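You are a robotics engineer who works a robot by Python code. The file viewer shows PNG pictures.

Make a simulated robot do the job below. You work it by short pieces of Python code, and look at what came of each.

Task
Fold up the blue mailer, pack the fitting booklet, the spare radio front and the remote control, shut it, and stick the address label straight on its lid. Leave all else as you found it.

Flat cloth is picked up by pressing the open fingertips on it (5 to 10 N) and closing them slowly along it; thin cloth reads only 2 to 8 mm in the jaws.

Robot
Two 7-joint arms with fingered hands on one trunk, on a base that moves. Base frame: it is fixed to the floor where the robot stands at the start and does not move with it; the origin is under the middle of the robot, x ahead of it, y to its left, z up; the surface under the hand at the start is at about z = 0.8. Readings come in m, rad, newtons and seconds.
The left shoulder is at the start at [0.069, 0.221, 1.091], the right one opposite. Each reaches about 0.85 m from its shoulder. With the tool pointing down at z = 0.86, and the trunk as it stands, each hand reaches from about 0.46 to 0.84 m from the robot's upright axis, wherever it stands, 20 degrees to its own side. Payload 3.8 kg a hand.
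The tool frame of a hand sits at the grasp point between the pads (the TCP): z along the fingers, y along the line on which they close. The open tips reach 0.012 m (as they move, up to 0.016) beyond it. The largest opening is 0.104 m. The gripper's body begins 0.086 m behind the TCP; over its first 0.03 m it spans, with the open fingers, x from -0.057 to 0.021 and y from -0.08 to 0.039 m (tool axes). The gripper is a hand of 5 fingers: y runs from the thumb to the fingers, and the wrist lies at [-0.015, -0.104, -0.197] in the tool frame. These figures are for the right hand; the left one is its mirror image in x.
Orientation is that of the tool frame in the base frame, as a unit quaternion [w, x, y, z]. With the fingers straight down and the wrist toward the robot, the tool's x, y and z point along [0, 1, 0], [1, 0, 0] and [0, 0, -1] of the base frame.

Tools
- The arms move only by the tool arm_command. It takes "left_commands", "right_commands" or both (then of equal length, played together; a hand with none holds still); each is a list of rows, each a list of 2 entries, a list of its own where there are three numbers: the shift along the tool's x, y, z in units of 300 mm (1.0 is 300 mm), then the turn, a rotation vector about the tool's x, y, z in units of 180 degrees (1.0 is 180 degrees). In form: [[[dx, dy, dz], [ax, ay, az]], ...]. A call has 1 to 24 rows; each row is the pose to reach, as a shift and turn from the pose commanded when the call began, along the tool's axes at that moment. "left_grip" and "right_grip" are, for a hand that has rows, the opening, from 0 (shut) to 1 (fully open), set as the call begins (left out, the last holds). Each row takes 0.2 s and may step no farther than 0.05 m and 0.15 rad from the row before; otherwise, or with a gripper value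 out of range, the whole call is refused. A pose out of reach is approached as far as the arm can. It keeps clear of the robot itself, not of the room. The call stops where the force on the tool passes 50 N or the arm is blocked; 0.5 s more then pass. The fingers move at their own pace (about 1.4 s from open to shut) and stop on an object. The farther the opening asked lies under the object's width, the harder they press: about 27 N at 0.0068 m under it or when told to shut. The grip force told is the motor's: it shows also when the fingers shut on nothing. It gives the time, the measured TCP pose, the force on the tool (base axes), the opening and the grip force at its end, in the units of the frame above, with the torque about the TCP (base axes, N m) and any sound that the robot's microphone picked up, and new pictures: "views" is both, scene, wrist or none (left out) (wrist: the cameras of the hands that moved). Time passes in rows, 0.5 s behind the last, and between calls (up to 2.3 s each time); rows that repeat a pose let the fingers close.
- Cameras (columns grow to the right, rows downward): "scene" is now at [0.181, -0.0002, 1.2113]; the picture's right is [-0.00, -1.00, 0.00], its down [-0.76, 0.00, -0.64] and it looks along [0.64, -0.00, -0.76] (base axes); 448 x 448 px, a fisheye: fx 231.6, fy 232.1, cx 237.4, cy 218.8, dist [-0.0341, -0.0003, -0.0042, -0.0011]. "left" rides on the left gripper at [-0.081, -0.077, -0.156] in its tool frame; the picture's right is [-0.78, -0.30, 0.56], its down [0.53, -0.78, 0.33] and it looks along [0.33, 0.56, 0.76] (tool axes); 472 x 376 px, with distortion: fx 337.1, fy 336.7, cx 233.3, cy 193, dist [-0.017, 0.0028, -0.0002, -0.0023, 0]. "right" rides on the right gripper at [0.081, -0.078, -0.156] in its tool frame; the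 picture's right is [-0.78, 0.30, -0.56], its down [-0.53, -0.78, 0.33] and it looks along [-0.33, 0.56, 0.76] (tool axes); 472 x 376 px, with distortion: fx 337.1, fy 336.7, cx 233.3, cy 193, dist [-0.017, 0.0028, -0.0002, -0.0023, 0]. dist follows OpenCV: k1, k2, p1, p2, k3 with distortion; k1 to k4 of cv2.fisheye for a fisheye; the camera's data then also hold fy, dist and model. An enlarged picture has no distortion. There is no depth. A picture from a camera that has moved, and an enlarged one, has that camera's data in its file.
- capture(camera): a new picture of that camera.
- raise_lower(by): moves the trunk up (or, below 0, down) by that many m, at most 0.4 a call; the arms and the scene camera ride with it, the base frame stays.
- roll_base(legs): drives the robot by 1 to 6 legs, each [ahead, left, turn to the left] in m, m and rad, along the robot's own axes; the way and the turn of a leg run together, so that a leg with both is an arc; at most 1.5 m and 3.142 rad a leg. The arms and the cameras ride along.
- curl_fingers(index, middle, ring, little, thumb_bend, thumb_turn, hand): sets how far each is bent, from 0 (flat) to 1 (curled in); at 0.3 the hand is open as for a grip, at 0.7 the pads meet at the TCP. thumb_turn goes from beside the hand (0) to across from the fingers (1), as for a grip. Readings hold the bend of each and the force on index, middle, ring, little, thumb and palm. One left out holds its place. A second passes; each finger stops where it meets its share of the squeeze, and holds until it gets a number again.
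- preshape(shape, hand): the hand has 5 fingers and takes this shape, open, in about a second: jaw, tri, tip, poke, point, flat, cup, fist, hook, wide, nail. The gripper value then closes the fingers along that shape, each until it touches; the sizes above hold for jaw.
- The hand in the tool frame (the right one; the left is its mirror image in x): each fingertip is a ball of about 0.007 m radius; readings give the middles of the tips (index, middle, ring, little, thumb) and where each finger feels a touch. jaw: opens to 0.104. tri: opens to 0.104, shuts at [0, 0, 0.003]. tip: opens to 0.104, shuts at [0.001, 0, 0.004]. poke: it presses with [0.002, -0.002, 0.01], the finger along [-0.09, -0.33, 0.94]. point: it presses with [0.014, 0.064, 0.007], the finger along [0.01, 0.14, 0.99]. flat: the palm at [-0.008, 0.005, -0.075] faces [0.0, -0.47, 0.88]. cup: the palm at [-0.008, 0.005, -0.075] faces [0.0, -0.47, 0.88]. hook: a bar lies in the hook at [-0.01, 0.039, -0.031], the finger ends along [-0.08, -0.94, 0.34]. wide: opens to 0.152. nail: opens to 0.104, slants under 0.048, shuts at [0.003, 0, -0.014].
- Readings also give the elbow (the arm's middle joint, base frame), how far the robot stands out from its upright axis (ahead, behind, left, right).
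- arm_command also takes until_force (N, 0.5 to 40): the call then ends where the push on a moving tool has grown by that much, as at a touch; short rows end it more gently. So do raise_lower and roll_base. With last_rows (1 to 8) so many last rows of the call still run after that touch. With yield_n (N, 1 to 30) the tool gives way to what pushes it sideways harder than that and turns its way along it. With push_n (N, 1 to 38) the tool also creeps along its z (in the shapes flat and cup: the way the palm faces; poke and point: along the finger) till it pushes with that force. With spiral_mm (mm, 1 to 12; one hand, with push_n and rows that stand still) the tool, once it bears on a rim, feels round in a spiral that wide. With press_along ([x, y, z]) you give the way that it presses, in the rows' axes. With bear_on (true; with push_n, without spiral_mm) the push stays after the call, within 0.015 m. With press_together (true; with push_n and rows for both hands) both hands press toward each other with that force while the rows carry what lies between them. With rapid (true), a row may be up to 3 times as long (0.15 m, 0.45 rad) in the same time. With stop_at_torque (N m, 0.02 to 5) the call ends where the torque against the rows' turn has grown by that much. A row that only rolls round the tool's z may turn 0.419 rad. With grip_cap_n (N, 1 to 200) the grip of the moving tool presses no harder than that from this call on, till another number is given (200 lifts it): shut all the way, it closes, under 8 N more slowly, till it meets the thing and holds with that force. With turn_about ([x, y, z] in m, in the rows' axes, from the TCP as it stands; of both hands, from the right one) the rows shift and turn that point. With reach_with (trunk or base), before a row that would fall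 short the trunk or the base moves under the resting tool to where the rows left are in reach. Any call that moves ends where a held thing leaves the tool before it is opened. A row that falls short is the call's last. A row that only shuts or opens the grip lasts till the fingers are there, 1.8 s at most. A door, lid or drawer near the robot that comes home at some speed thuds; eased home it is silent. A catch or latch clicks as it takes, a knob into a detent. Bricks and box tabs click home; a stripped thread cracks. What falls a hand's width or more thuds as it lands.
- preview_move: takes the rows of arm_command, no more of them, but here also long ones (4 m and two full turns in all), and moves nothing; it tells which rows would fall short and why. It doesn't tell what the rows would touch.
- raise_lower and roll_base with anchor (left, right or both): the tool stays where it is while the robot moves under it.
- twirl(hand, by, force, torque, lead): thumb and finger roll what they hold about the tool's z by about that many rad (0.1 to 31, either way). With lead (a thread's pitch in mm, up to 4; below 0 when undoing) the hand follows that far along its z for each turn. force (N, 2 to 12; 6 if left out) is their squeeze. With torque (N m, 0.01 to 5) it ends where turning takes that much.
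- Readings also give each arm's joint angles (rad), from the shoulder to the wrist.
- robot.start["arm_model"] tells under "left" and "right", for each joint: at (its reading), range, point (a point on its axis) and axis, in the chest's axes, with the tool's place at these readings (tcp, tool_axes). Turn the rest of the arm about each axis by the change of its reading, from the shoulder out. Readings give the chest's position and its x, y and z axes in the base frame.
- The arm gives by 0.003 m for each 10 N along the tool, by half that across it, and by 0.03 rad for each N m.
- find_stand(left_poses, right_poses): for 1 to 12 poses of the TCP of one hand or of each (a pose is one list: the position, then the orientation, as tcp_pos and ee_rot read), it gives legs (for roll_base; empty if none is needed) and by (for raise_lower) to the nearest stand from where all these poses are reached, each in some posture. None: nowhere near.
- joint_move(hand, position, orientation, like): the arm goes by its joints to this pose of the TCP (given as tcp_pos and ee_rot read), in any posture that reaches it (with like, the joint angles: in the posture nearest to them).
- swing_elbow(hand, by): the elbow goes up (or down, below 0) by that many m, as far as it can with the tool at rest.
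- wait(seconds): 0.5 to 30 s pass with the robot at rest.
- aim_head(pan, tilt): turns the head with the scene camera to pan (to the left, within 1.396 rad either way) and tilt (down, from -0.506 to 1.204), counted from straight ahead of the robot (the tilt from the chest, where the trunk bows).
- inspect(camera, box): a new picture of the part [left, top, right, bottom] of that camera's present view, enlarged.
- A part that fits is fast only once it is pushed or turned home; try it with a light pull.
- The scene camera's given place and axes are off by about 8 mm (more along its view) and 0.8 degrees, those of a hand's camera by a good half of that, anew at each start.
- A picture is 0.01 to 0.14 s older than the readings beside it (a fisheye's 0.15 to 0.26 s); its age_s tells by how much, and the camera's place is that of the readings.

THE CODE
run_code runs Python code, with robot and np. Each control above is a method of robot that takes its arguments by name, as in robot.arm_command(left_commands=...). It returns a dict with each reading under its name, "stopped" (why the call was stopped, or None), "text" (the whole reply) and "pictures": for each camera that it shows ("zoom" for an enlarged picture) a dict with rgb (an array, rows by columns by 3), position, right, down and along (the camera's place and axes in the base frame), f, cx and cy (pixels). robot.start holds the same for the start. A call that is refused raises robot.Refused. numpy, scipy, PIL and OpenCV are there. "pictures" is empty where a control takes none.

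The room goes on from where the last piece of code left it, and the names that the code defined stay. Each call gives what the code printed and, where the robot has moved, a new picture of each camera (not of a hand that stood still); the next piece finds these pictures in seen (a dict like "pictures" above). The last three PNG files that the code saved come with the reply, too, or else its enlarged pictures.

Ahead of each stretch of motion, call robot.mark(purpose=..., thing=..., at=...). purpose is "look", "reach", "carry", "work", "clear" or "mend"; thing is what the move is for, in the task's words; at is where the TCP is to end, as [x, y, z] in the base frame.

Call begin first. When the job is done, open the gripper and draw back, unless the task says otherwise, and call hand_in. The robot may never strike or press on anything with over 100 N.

Request:
begin()

```text
The code runs in /workdir/runs/start0.
t: 0.0
left_tcp_pos: [0.582, 0.2159, 1.0072]
left_ee_rot: [0.0, 0.707, 0.707, 0.0]
left_ft_force: [0.9, 0.6, 0.4]
left_torque: [0.0, -0.01, 0.04]
left_finger_gap: 0.1032
left_gripper_force: 0.0
left_shape: jaw
left_bend: [0.3, 0.3, 0.3, 0.3, 0.3, 0.97]
left_finger forces: [0.0, 0.1, 0.0, 0.1, 0.0, 0.0]
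left_fingertips: [[-0.0057, 0.0578, 0.0032], [0.0108, 0.0585, 0.004], [0.0284, 0.0593, -0.0001], [0.0431, 0.0569, -0.0194], [0.0, -0.0584, 0.0018]]
left_joint angles: [1.094, 0.347, -0.213, 1.838, 0.421, -1.981, 0.312]
left_elbow: [0.3014, 0.3142, 0.9396]
right_tcp_pos: [0.5322, -0.1532, 1.0094]
right_ee_rot: [0.001, 0.707, 0.707, 0.0]
right_ft_force: [0.0, 0.0, -0.5]
right_torque: [0.02, 0.0, 0.02]
right_finger_gap: 0.1037
right_gripper_force: 0.1
right_shape: jaw
right_bend: [0.3, 0.3, 0.3, 0.3, 0.3, 0.97]
right_finger forces: [0.1, 0.0, 0.1, 0.1, 0.0, 0.0]
right_fingertips: [[0.0059, 0.0577, 0.0027], [-0.0108, 0.0592, 0.0037], [-0.0284, 0.0596, -0.0002], [-0.0432, 0.0568, -0.0185], [0.0, -0.0591, 0.0016]]
right_joint angles: [1.176, 0.504, -0.485, 2.023, 0.656, -2.007, 0.693]
right_elbow: [0.2992, -0.3494, 0.9616]
trunk travel left (down, up): [-0.175, 0.281]
robot x, y, heading: [-0.0031, -0.0003, -0.0]
stands out: [0.658, 0.32, 0.382, 0.424]
chest position: [0.0293, -0.0011, 1.0991]
chest axes: [[0.9785, 0.0, -0.2062], [0.0, 1.0, 0.0], [0.2062, 0.0, 0.9785]]
head pan, tilt: [-0.003, 0.661]
at 0 s; pictures: scene, right, left
```

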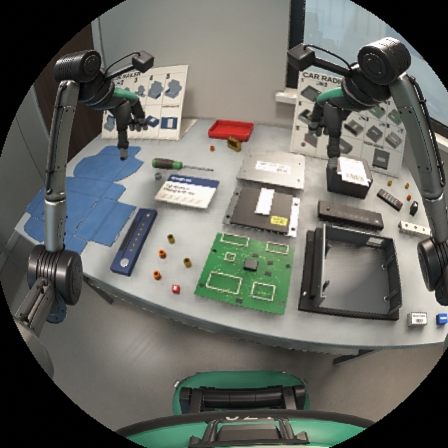

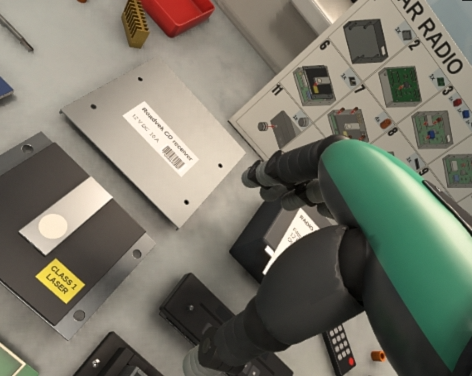

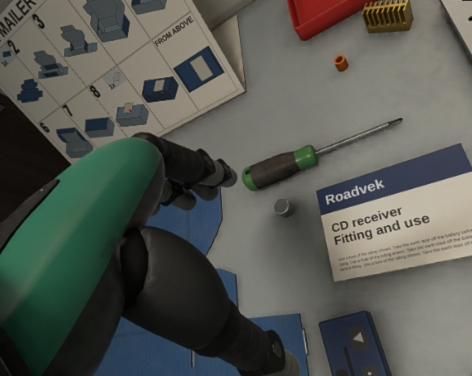

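```python
import numpy as np, cv2
from PIL import Image
print(robot.start.keys())
print(robot.start['arm_model'])
for k,v in robot.start['pictures'].items():
    print(k,{a:b for a,b in v.items() if a!='rgb'})
r=robot.inspect(camera='scene',box=[95,55,195,155])
Image.fromarray(r['pictures']['zoom']['rgb']).save('a.png')
print({a:b for a,b in r['pictures']['zoom'].items() if a!='rgb'}, r['pictures']['zoom']['rgb'].shape)
r=robot.inspect(camera='scene',box=[10,130,170,290])
Image.fromarray(r['pictures']['zoom']['rgb']).save('b.png')
r=robot.inspect(camera='scene',box=[300,130,448,278])
Image.fromarray(r['pictures']['zoom']['rgb']).save('c.png')
print(r['text'])
```

```text
dict_keys(['stopped', 'text', 't', 'left_tcp_pos', 'left_ee_rot', 'left_ft_force', 'left_torque', 'left_finger_gap', 'left_gripper_force', 'left_shape', 'left_bend', 'left_finger forces', 'left_fingertips', 'left_joint angles', 'left_elbow', 'right_tcp_pos', 'right_ee_rot', 'right_ft_force', 'right_torque', 'right_finger_gap', 'right_gripper_force', 'right_shape', 'right_bend', 'right_finger forces', 'right_fingertips', 'right_joint angles', 'right_elbow', 'trunk travel left (down, up)', 'robot x, y, heading', 'stands out', 'chest position', 'chest axes', 'head pan, tilt', 'pictures', 'arm_model'])
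{'left': {'at': [1.09432, 0.34819, -0.21328, 1.83853, 0.42045, -1.98112, 0.31276], 'range': [[-1.15192, 2.96706], [-0.40143, 2.56563], [-2.56563, 2.56563], [0.03491, 2.51327], [-2.86234, 2.86234], [-2.00713, 2.00713], [-3.00197, 3.00197]], 'point': [[0.0396, 0.1521, 0.0002], [0.0396, 0.2211, 0.0002], [0.1128, 0.251, -0.0375], [0.2987, 0.3148, -0.1009], [0.3552, 0.2934, -0.0101], [0.4161, 0.2305, 0.195], [0.4575, 0.2305, 0.1588]], 'axis': [[0.0, -1.0, 0.0], [0.4584, 0.0, 0.8888], [-0.8354, -0.3412, 0.4309], [0.1993, -0.9187, -0.341], [-0.273, 0.2822, -0.9197], [-0.2023, -0.9515, -0.2319], [-0.7535, 0.0, 0.6575]], 'slides': [False, False, False, False, False, False, False], 'tcp': [0.5589, 0.2155, 0.0235], 'tool_axes': [[0.0, 1.0, 0.0], [0.9785, 0.0, 0.2061], [0.2061, 0.0, -0.9785]]}, 'right': {'at': [1.17635, 0.50423, -0.48607, 2.02214, 0.65659, -2.00678, 0.69255], 'range': [[-1.15192, 2.96706], [-0.40143, 2.56563], [-2.56563, 2.56563], [0.03491, 2.51327], [-2.86234, 2.86234], [-2.00713, 2.00713], [-3.00197, 3.00197]], 'point': [[0.0396, -0.1521, 0.0002], [0.0396, -0.2211, 0.0002], [0.1104, -0.2634, -0.0293], [0.2919, -0.3501, -0.0764], [0.3352, -0.2969, 0.0084], [0.3665, -0.1678, 0.1876], [0.408, -0.1678, 0.1514]], 'axis': [[0.0, -1.0, 0.0], [-0.3839, 0.0, -0.9234], [0.8085, -0.4831, -0.3362], [-0.2151, -0.7742, 0.5953], [0.1404, 0.5788, 0.8033], [0.4197, -0.7697, 0.4812], [0.7536, 0.0, -0.6573]], 'slides': [False, False, False, False, False, False, False], 'tcp': [0.5094, -0.1528, 0.0161], 'tool_axes': [[0.0, 1.0, 0.0], [0.9785, -0.0001, 0.2063], [0.2063, 0.0, -0.9785]]}}
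scene {'position': array([ 1.8100e-01, -2.0000e-04,  1.2113e+00]), 'right': array([-2.7e-03, -1.0e+00,  6.0e-04]), 'down': array([-0.7643,  0.0017, -0.6448]), 'along': array([ 0.6448, -0.0022, -0.7643]), 'f': 231.6, 'cx': 237.4, 'cy': 218.8, 'fy': 232.1, 'dist': array([-0.0341, -0.0003, -0.0042, -0.0011]), 'model': 'fisheye', 'age_s': 0.174}
right {'position': array([ 0.4547, -0.0714,  1.166 ]), 'right': array([ 0.2964, -0.7762,  0.5564]), 'down': array([-0.7773, -0.5346, -0.3317]), 'along': array([ 0.5549, -0.3341, -0.7619]), 'f': 337.1, 'cx': 233.3, 'cy': 193.0, 'fy': 336.7, 'dist': array([-0.017 ,  0.0028, -0.0002, -0.0023,  0.    ]), 'model': 'radial', 'age_s': 0.046}
left {'position': array([0.5028, 0.1351, 1.1621]), 'right': array([-0.2961, -0.776 , -0.5569]), 'down': array([-0.7765,  0.5351, -0.3327]), 'along': array([ 0.5561,  0.3339, -0.7611]), 'f': 337.1, 'cx': 233.3, 'cy': 193.0, 'fy': 336.7, 'dist': array([-0.017 ,  0.0028, -0.0002, -0.0023,  0.    ]), 'model': 'radial', 'age_s': 0.029}
{'position': array([ 1.8100e-01, -2.0000e-04,  1.2113e+00]), 'right': array([-2.7e-03, -1.0e+00,  6.0e-04]), 'down': array([-0.7643,  0.0017, -0.6448]), 'along': array([ 0.6448, -0.0022, -0.7643]), 'f': 547.9, 'cx': 539.6, 'cy': 604.9, 'age_s': 0.174} (448, 448, 3)
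1.54 times; it has an f, cx and cy of its own
at 0 s; pictures: a.png, b.png, c.png
```

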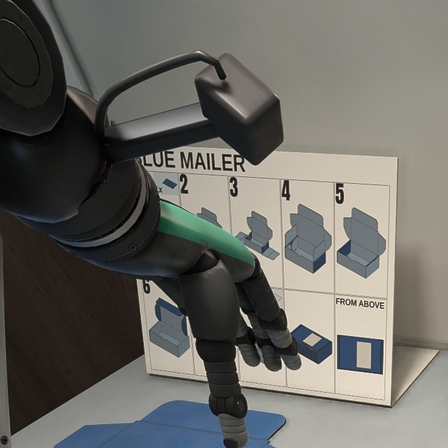

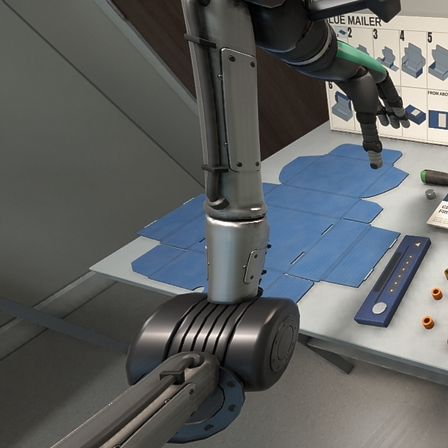

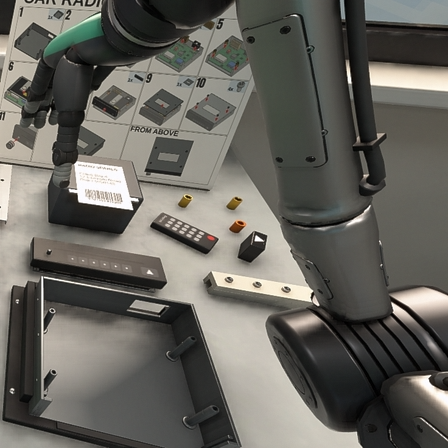

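```python
def zoom(cam,box,name,up=2):
    r=robot.inspect(camera=cam,box=list(box))
    p=r['pictures']['zoom']
    im=Image.fromarray(p['rgb'])
    if up!=1: im=im.resize((int(im.width*up),int(im.height*up)),Image.LANCZOS)
    im.save(name)
    return p
p=zoom('left',[0,0,130,110],'a.png')
p=zoom('left',[30,70,160,180],'b.png')
p=zoom('left',[110,10,250,130],'c.png')
```

```text
at 0 s; pictures: a.png, b.png, c.png
```

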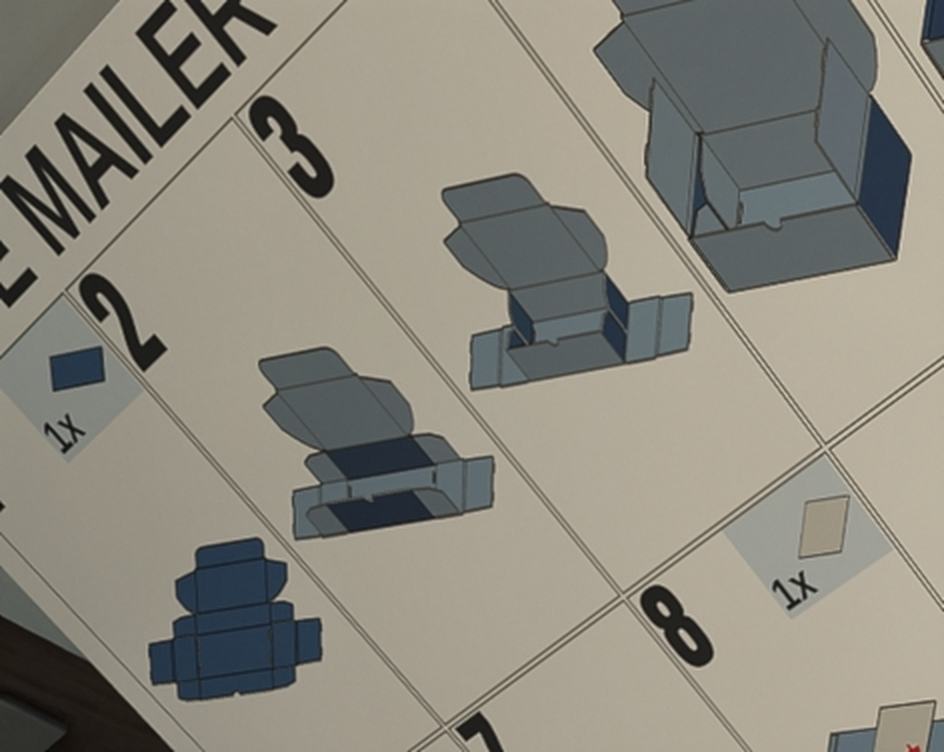

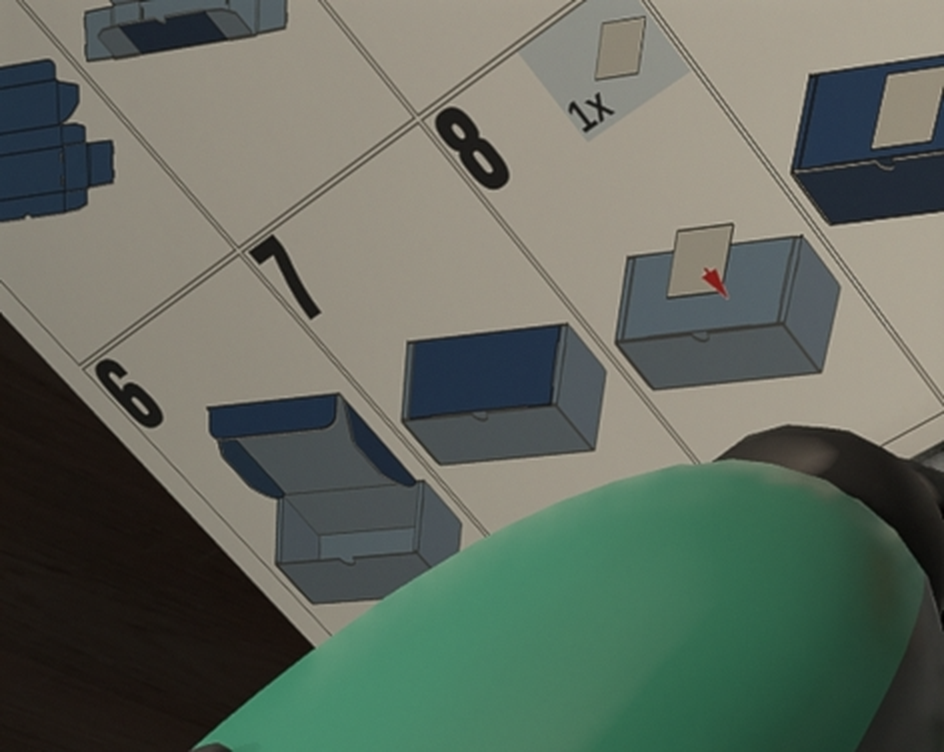

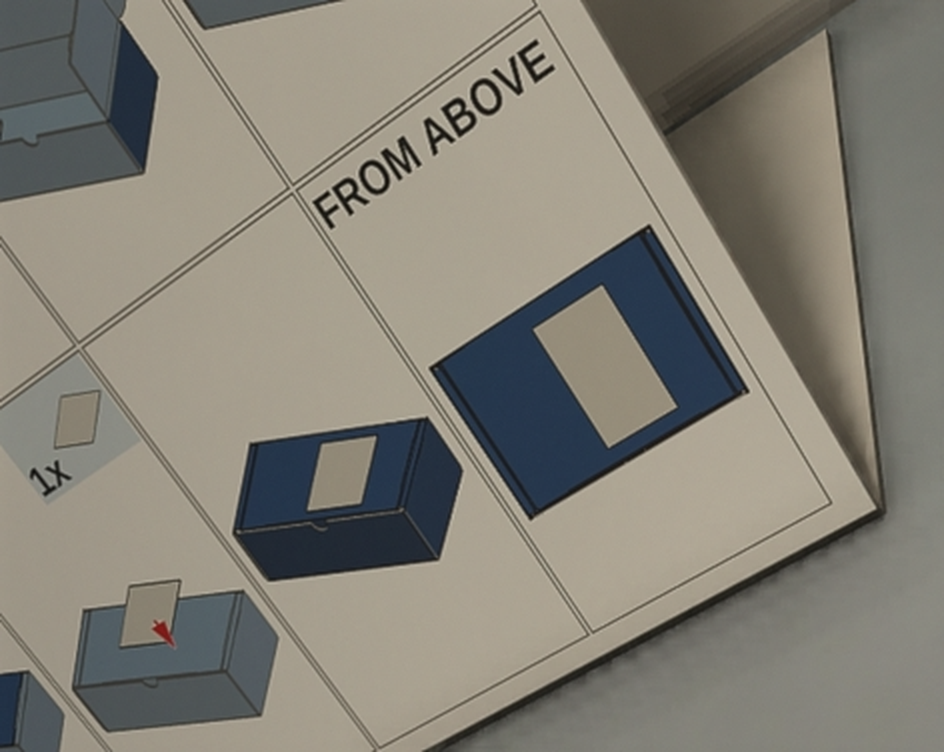

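```python
p=zoom('left',[10,40,85,100],'a.png')
p=zoom('left',[55,0,135,64],'b.png')
p=zoom('scene',[150,75,190,115],'c.png')
```

```text
at 0 s; pictures: a.png, b.png, c.png
```

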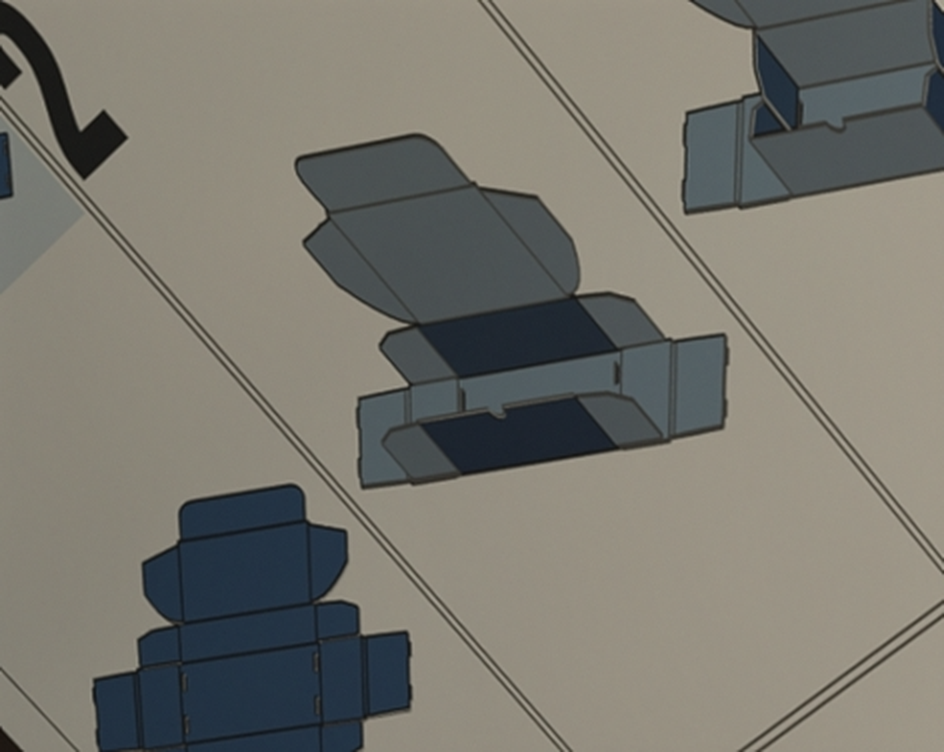

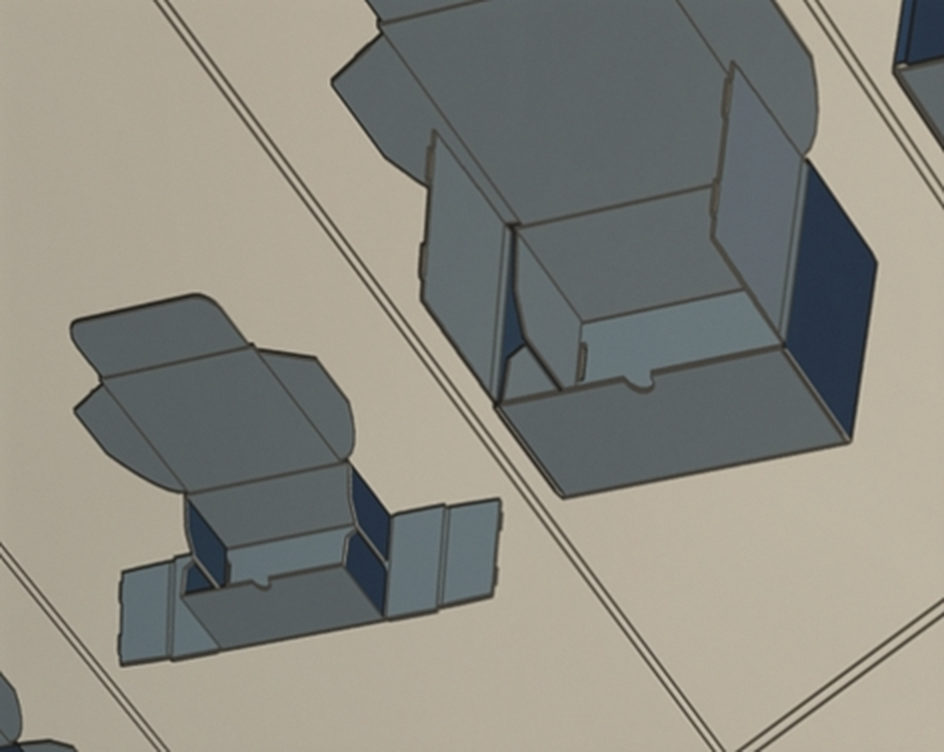

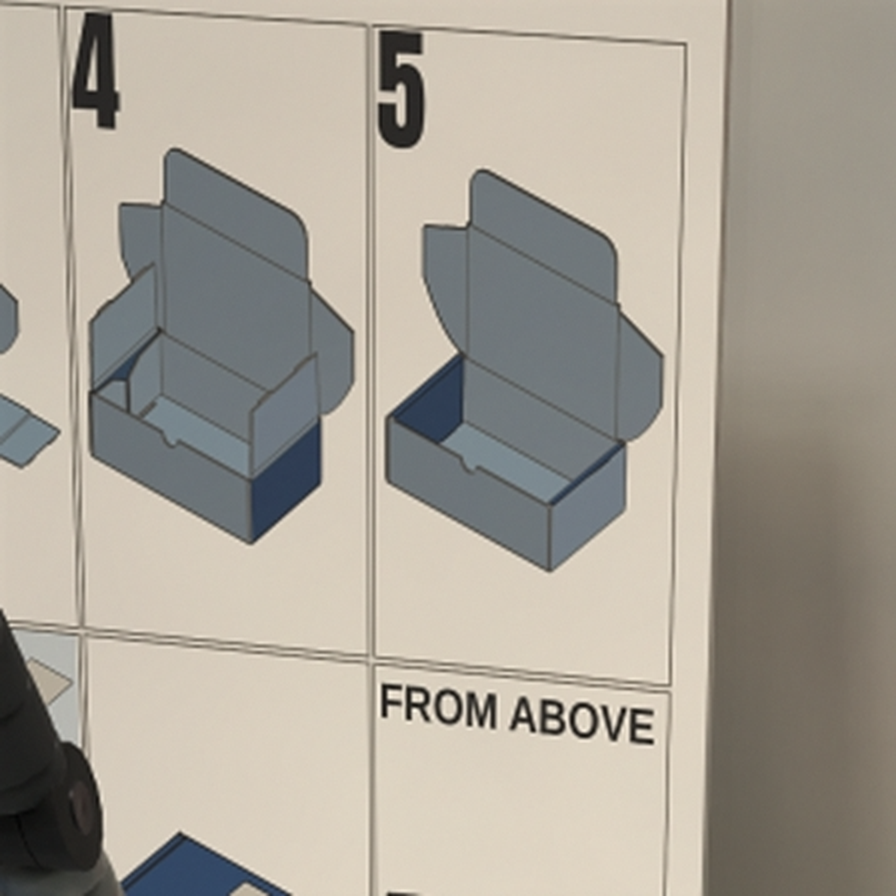

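```python
p=zoom('scene',[315,145,390,220],'a.png')
p=zoom('scene',[100,170,220,290],'b.png')
p=zoom('scene',[310,170,435,250],'c.png')
```

```text
at 0 s; pictures: a.png, b.png, c.png
```

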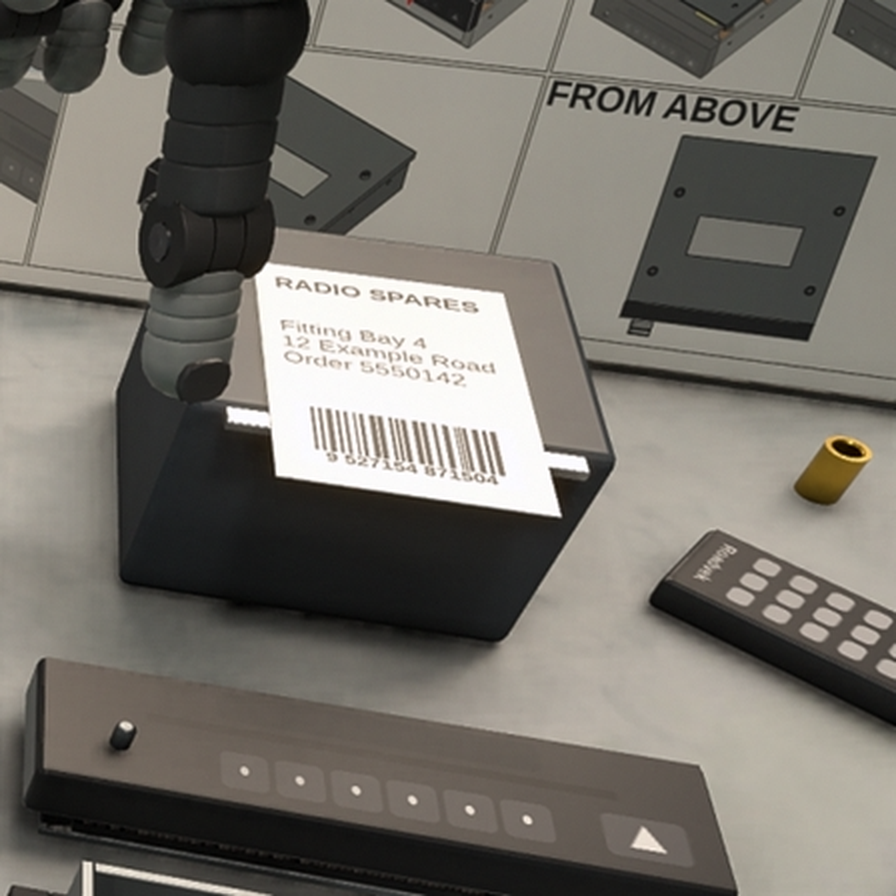

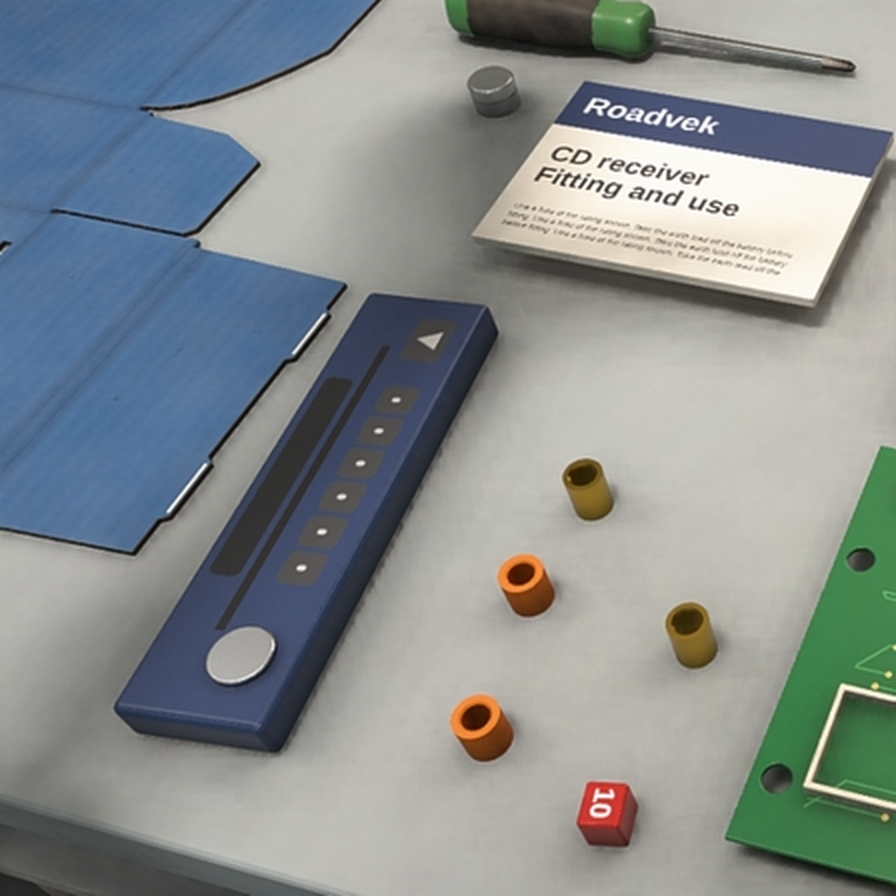

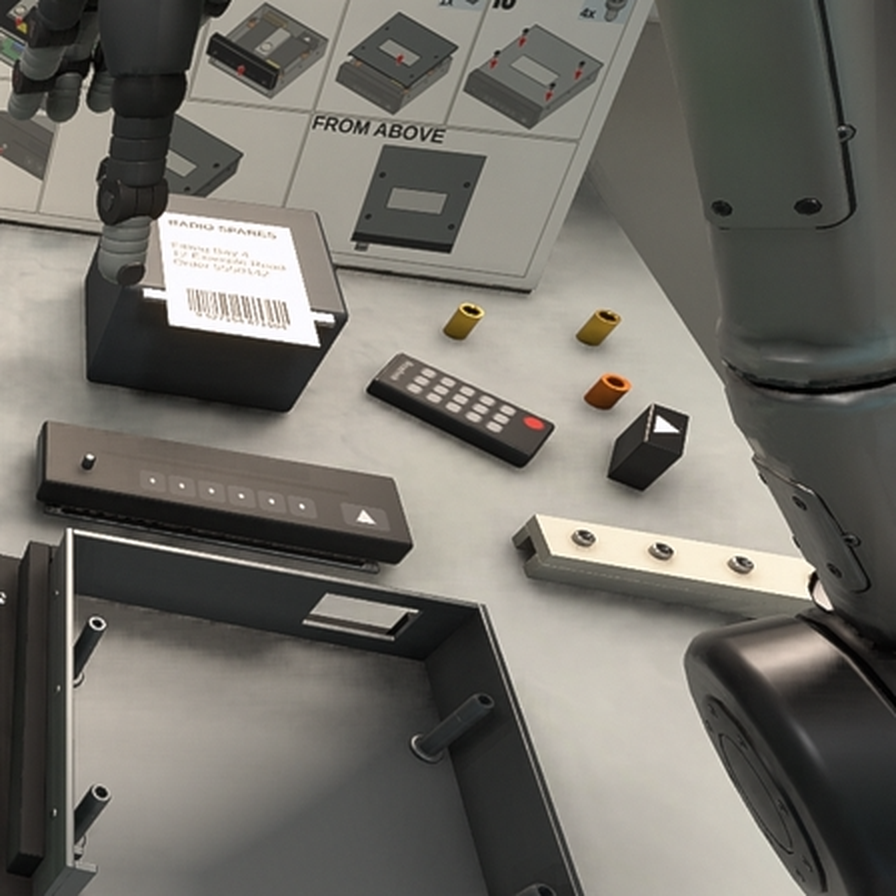

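```python
from scipy.spatial.transform import Rotation as Rot
def ray(p,u,v):
    f=p['f']; fy=p.get('fy',f)
    m=p.get('model')
    if m=='fisheye':
        K=np.array([[f,0,p['cx']],[0,fy,p['cy']],[0,0,1.]])
        xd=(u-p['cx'])/f; yd=(v-p['cy'])/fy
        td=np.hypot(xd,yd); th=td; k=p['dist']
        for _ in range(30):
            th=td/(1+k[0]*th**2+k[1]*th**4+k[2]*th**6+k[3]*th**8)
        s=np.sin(th)/max(td,1e-9)
        d=np.array([xd*s,yd*s,np.cos(th)])
    elif m=='radial':
        K=np.array([[f,0,p['cx']],[0,fy,p['cy']],[0,0,1.]])
        xy=cv2.undistortPoints(np.array([[[u,v]]],float),K,np.array(p['dist'],float))[0,0]
        d=np.array([xy[0],xy[1],1.])
    else:
        d=np.array([(u-p['cx'])/f,(v-p['cy'])/fy,1.])
    w=d[0]*np.array(p['right'])+d[1]*np.array(p['down'])+d[2]*np.array(p['along'])
    return np.array(p['position']),w/np.linalg.norm(w)
def proj(p,P):
    P=np.asarray(P,float); D=P-np.array(p['position'])
    x=D@np.array(p['right']); y=D@np.array(p['down']); z=D@np.array(p['along'])
    f=p['f']; fy=p.get('fy',f); m=p.get('model')
    if m=='fisheye':
        r=np.hypot(x,y); th=np.arctan2(r,z); k=p['dist']
        td=th*(1+k[0]*th**2+k[1]*th**4+k[2]*th**6+k[3]*th**8)
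        s=td/np.maximum(r,1e-9); a=x*s;b=y*s
    else:
        z=np.where(z>1e-3,z,1e-3)
        a=x/z;b=y/z
        if m=='radial':
            k1,k2,p1,p2,k3=p['dist']; r2=np.minimum(a*a+b*b,3)
            c=1+k1*r2+k2*r2**2+k3*r2**3
            a,b=a*c+2*p1*a*b+p2*(r2+2*a*a), b*c+p1*(r2+2*b*b)+2*p2*a*b
    return np.stack([a*f+p['cx'],b*fy+p['cy']],-1)
def onz(p,u,v,z):
    o,d=ray(p,u,v); return o+d*(z-o[2])/d[2]
def tri(obs):
    A=np.zeros((3,3));b=np.zeros(3);rs=[]
    for p,u,v in obs:
        o,d=ray(p,u,v); M=np.eye(3)-np.outer(d,d); A+=M;b+=M@o;rs.append((o,M))
    X=np.linalg.solve(A,b)
    return X,[round(float(np.linalg.norm(M@(X-o))),4) for o,M in rs]
def ortho(ps,x0,x1,y0,y1,z,res=0.001,name=None,grid=0.05):
    xs=np.arange(x1,x0,-res); ys=np.arange(y1,y0,-res)
    X,Y=np.meshgrid(xs,ys,indexing='ij')
    P=np.stack([X,Y,np.full_like(X,z)],-1)
    out=np.zeros(X.shape+(3,),np.uint8)
    for p in ps:
        uv=proj(p,P).astype(np.float32)
        h,w=p['rgb'].shape[:2]
        im=cv2.remap(p['rgb'],uv[...,0],uv[...,1],cv2.INTER_CUBIC)
        ok=(uv[...,0]>=0)&(uv[...,0]<=w-1)&(uv[...,1]>=0)&(uv[...,1]<=h-1)
        out[ok]=im[ok]
    if grid:
        ov=out.copy()
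        for gx in np.arange(np.ceil(x0/grid)*grid,x1,grid):
            r=int(round((x1-gx)/res)); cv2.line(ov,(0,r),(out.shape[1],r),(255,255,0),1)
        for gy in np.arange(np.ceil(y0/grid)*grid,y1,grid):
            c=int(round((y1-gy)/res)); cv2.line(ov,(c,0),(c,out.shape[0]),(255,255,0),1)
        out=cv2.addWeighted(out,0.75,ov,0.25,0)
        for gx in np.arange(np.ceil(x0/grid)*grid,x1,grid):
            r=int(round((x1-gx)/res)); cv2.putText(out,'%.2f'%gx,(2,r-2),0,0.4,(255,0,0),1)
        for gy in np.arange(np.ceil(y0/grid)*grid,y1,grid):
            c=int(round((y1-gy)/res)); cv2.putText(out,'%.2f'%gy,(c+2,12),0,0.4,(255,0,0),1)
    if name: Image.fromarray(out).save(name)
    return out
def tiles(cam,box,n,m):
    l,t,r,b=box; ps=[]
    w=(r-l)/n;h=(b-t)/m
    for i in range(n):
        for j in range(m):
            bb=[max(0,int(l+i*w-4)),max(0,int(t+j*h-4)),min(448 if cam=='scene' else 472,int(l+(i+1)*w+4)),min(448 if cam=='scene' else 376,int(t+(j+1)*h+4))]
            try: ps.append(robot.inspect(camera=cam,box=bb)['pictures']['zoom'])
            except robot.Refused as e: print(e)
    return ps
S0=robot.start['pictures']
T0=tiles('scene',[10,110,448,350],6,3)
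ortho([S0['scene']]+T0,0.25,1.0,-0.1,0.9,0.8,name='a.png')
ortho([S0['scene']]+T0,0.25,1.0,-0.7,0.3,0.8,name='b.png')
ortho([S0['left'],S0['right']],0.25,1.0,-0.5,0.6,0.8,name='c.png')
```

```text
at 0 s; pictures: a.png, b.png, c.png
```

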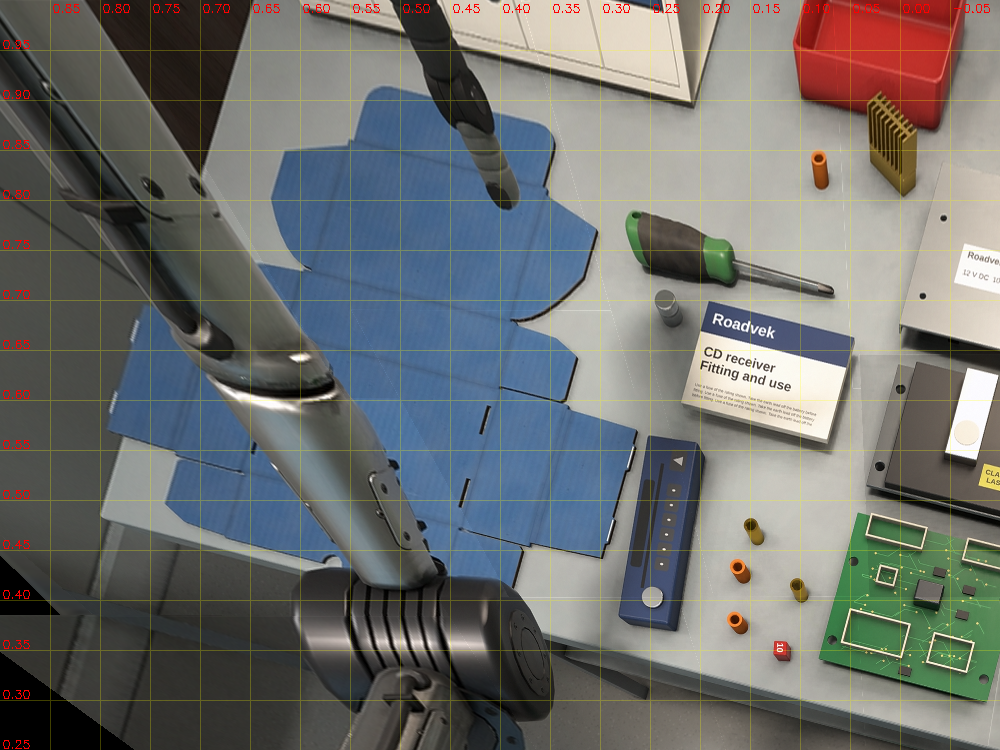

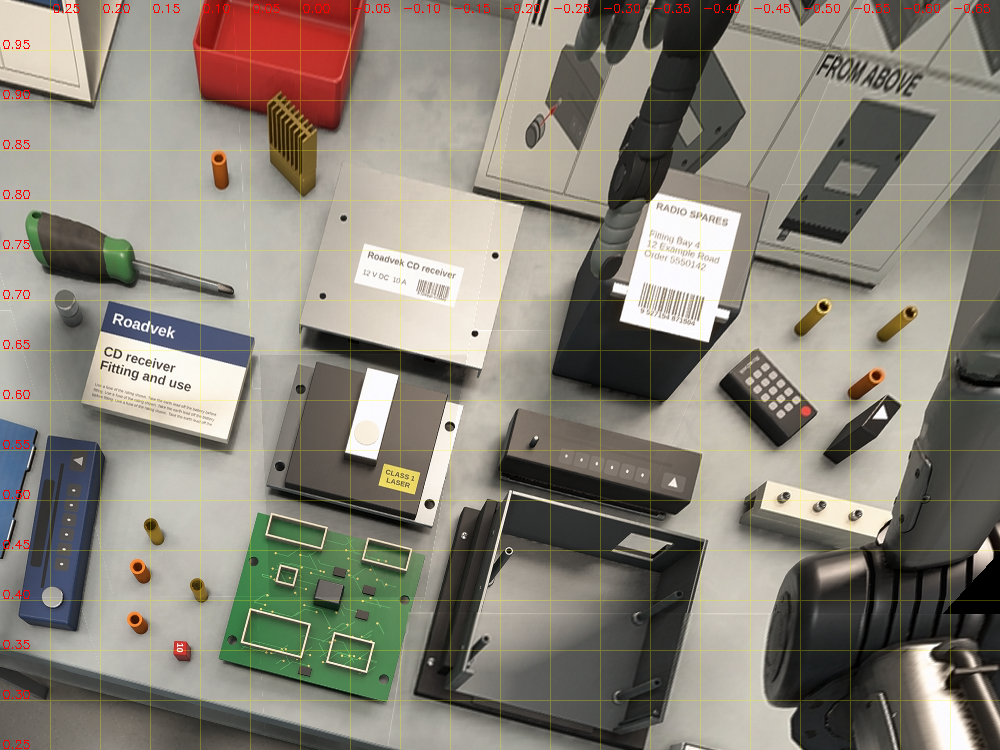

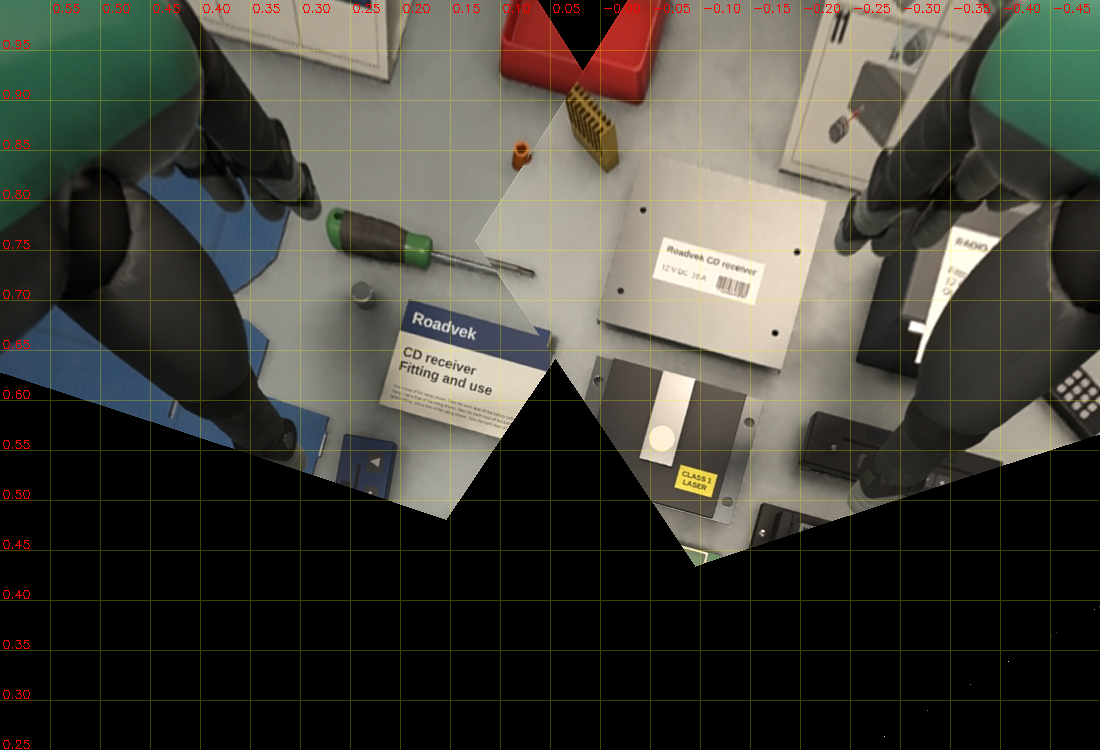

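```python
ortho([S0['scene']],-0.5,2.0,-1.2,2.0,0.0,res=0.003,name='a.png',grid=0.25)
pb=zoom('scene',[145,160,230,220],'b.png')
pc=zoom('left',[300,130,472,300],'c.png')
print(pb['rgb'].shape,pc['rgb'].shape)
```

```text
(448, 448, 3) (376, 472, 3)
at 0 s; pictures: a.png, b.png, c.png
```

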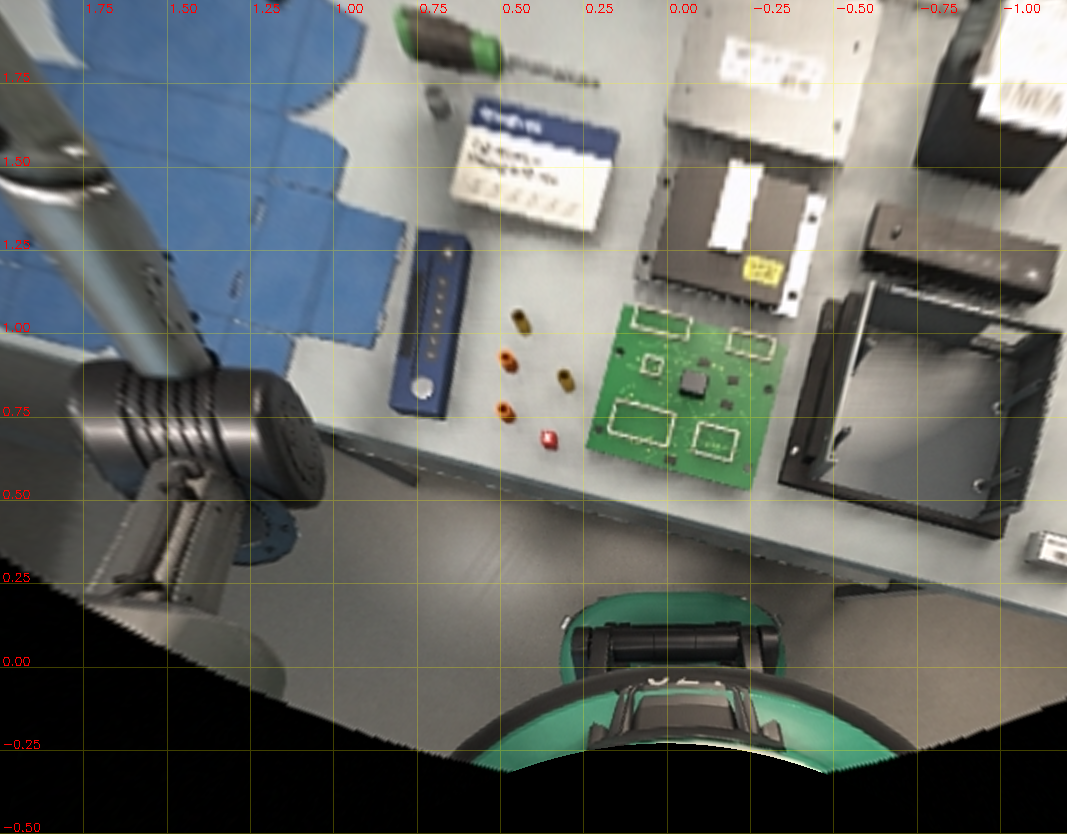

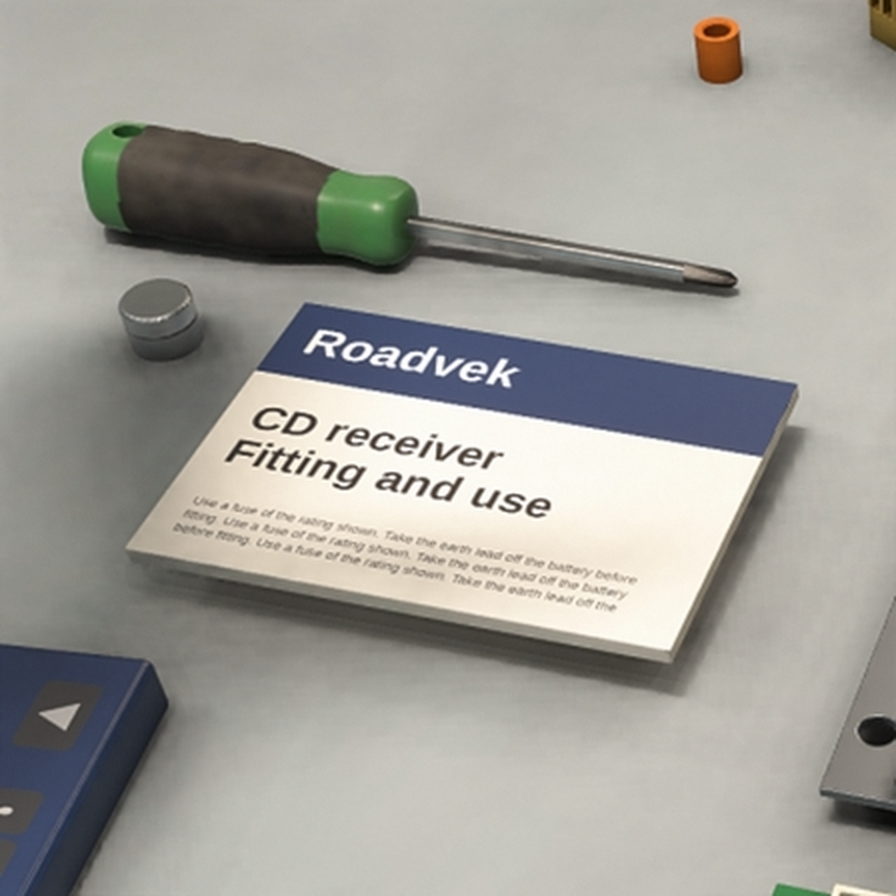

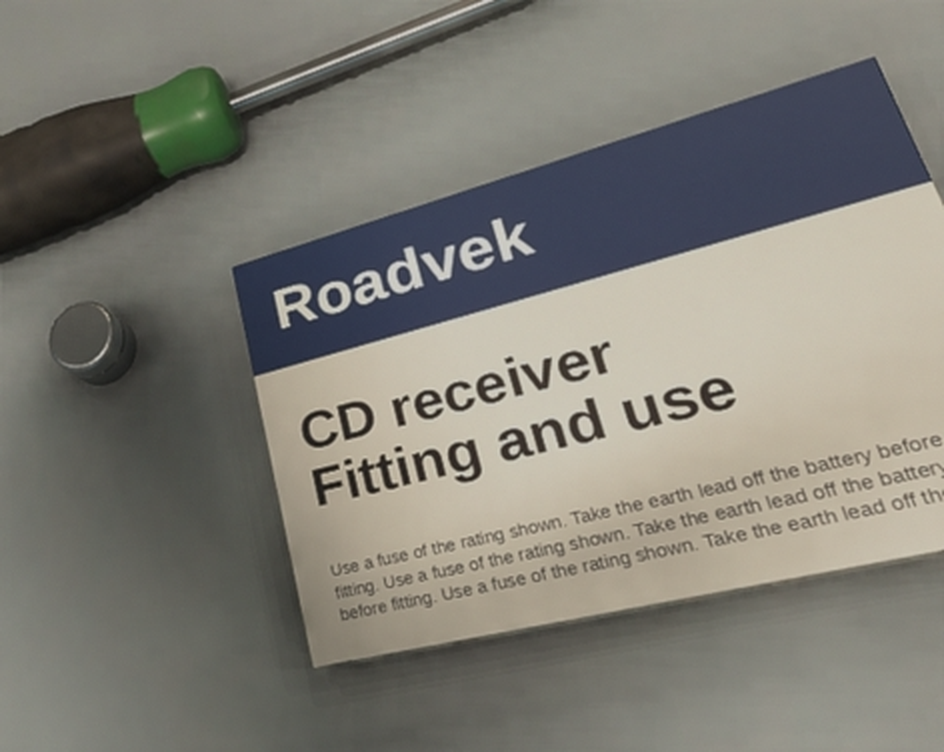

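```python
def t2(obs): return tri([(p,u/2,v/2) for p,u,v in obs])
print(t2([(pb,305,303),(pc,233,268)]))
print(t2([(pb,797,383),(pc,876,57)]))
print(t2([(pb,127,549),(pc,315,667)]))
print('knob top',t2([(pb,156,300),(pc,86,338)]))
print('screwdr',t2([(pb,410,220),(pc,232,103)]))
pd=zoom('left',[180,230,340,376],'c.png')
pe=zoom('scene',[95,170,165,240],'b.png')
pf=zoom('scene',[0,160,130,330],'a.png')
```

```text
(array([0.70115888, 0.1917356 , 0.79807848]), [0.0003, 0.0003])
(array([0.65605084, 0.04506366, 0.80607367]), [0.0003, 0.0003])
(array([0.59612145, 0.21938636, 0.80068622]), [0.0013, 0.0013])
knob top (array([0.71128042, 0.23987755, 0.79112204]), [0.0, 0.0])
screwdr (array([0.75182876, 0.1701092 , 0.79029186]), [0.0008, 0.0008])
at 0 s; pictures: c.png, b.png, a.png
```

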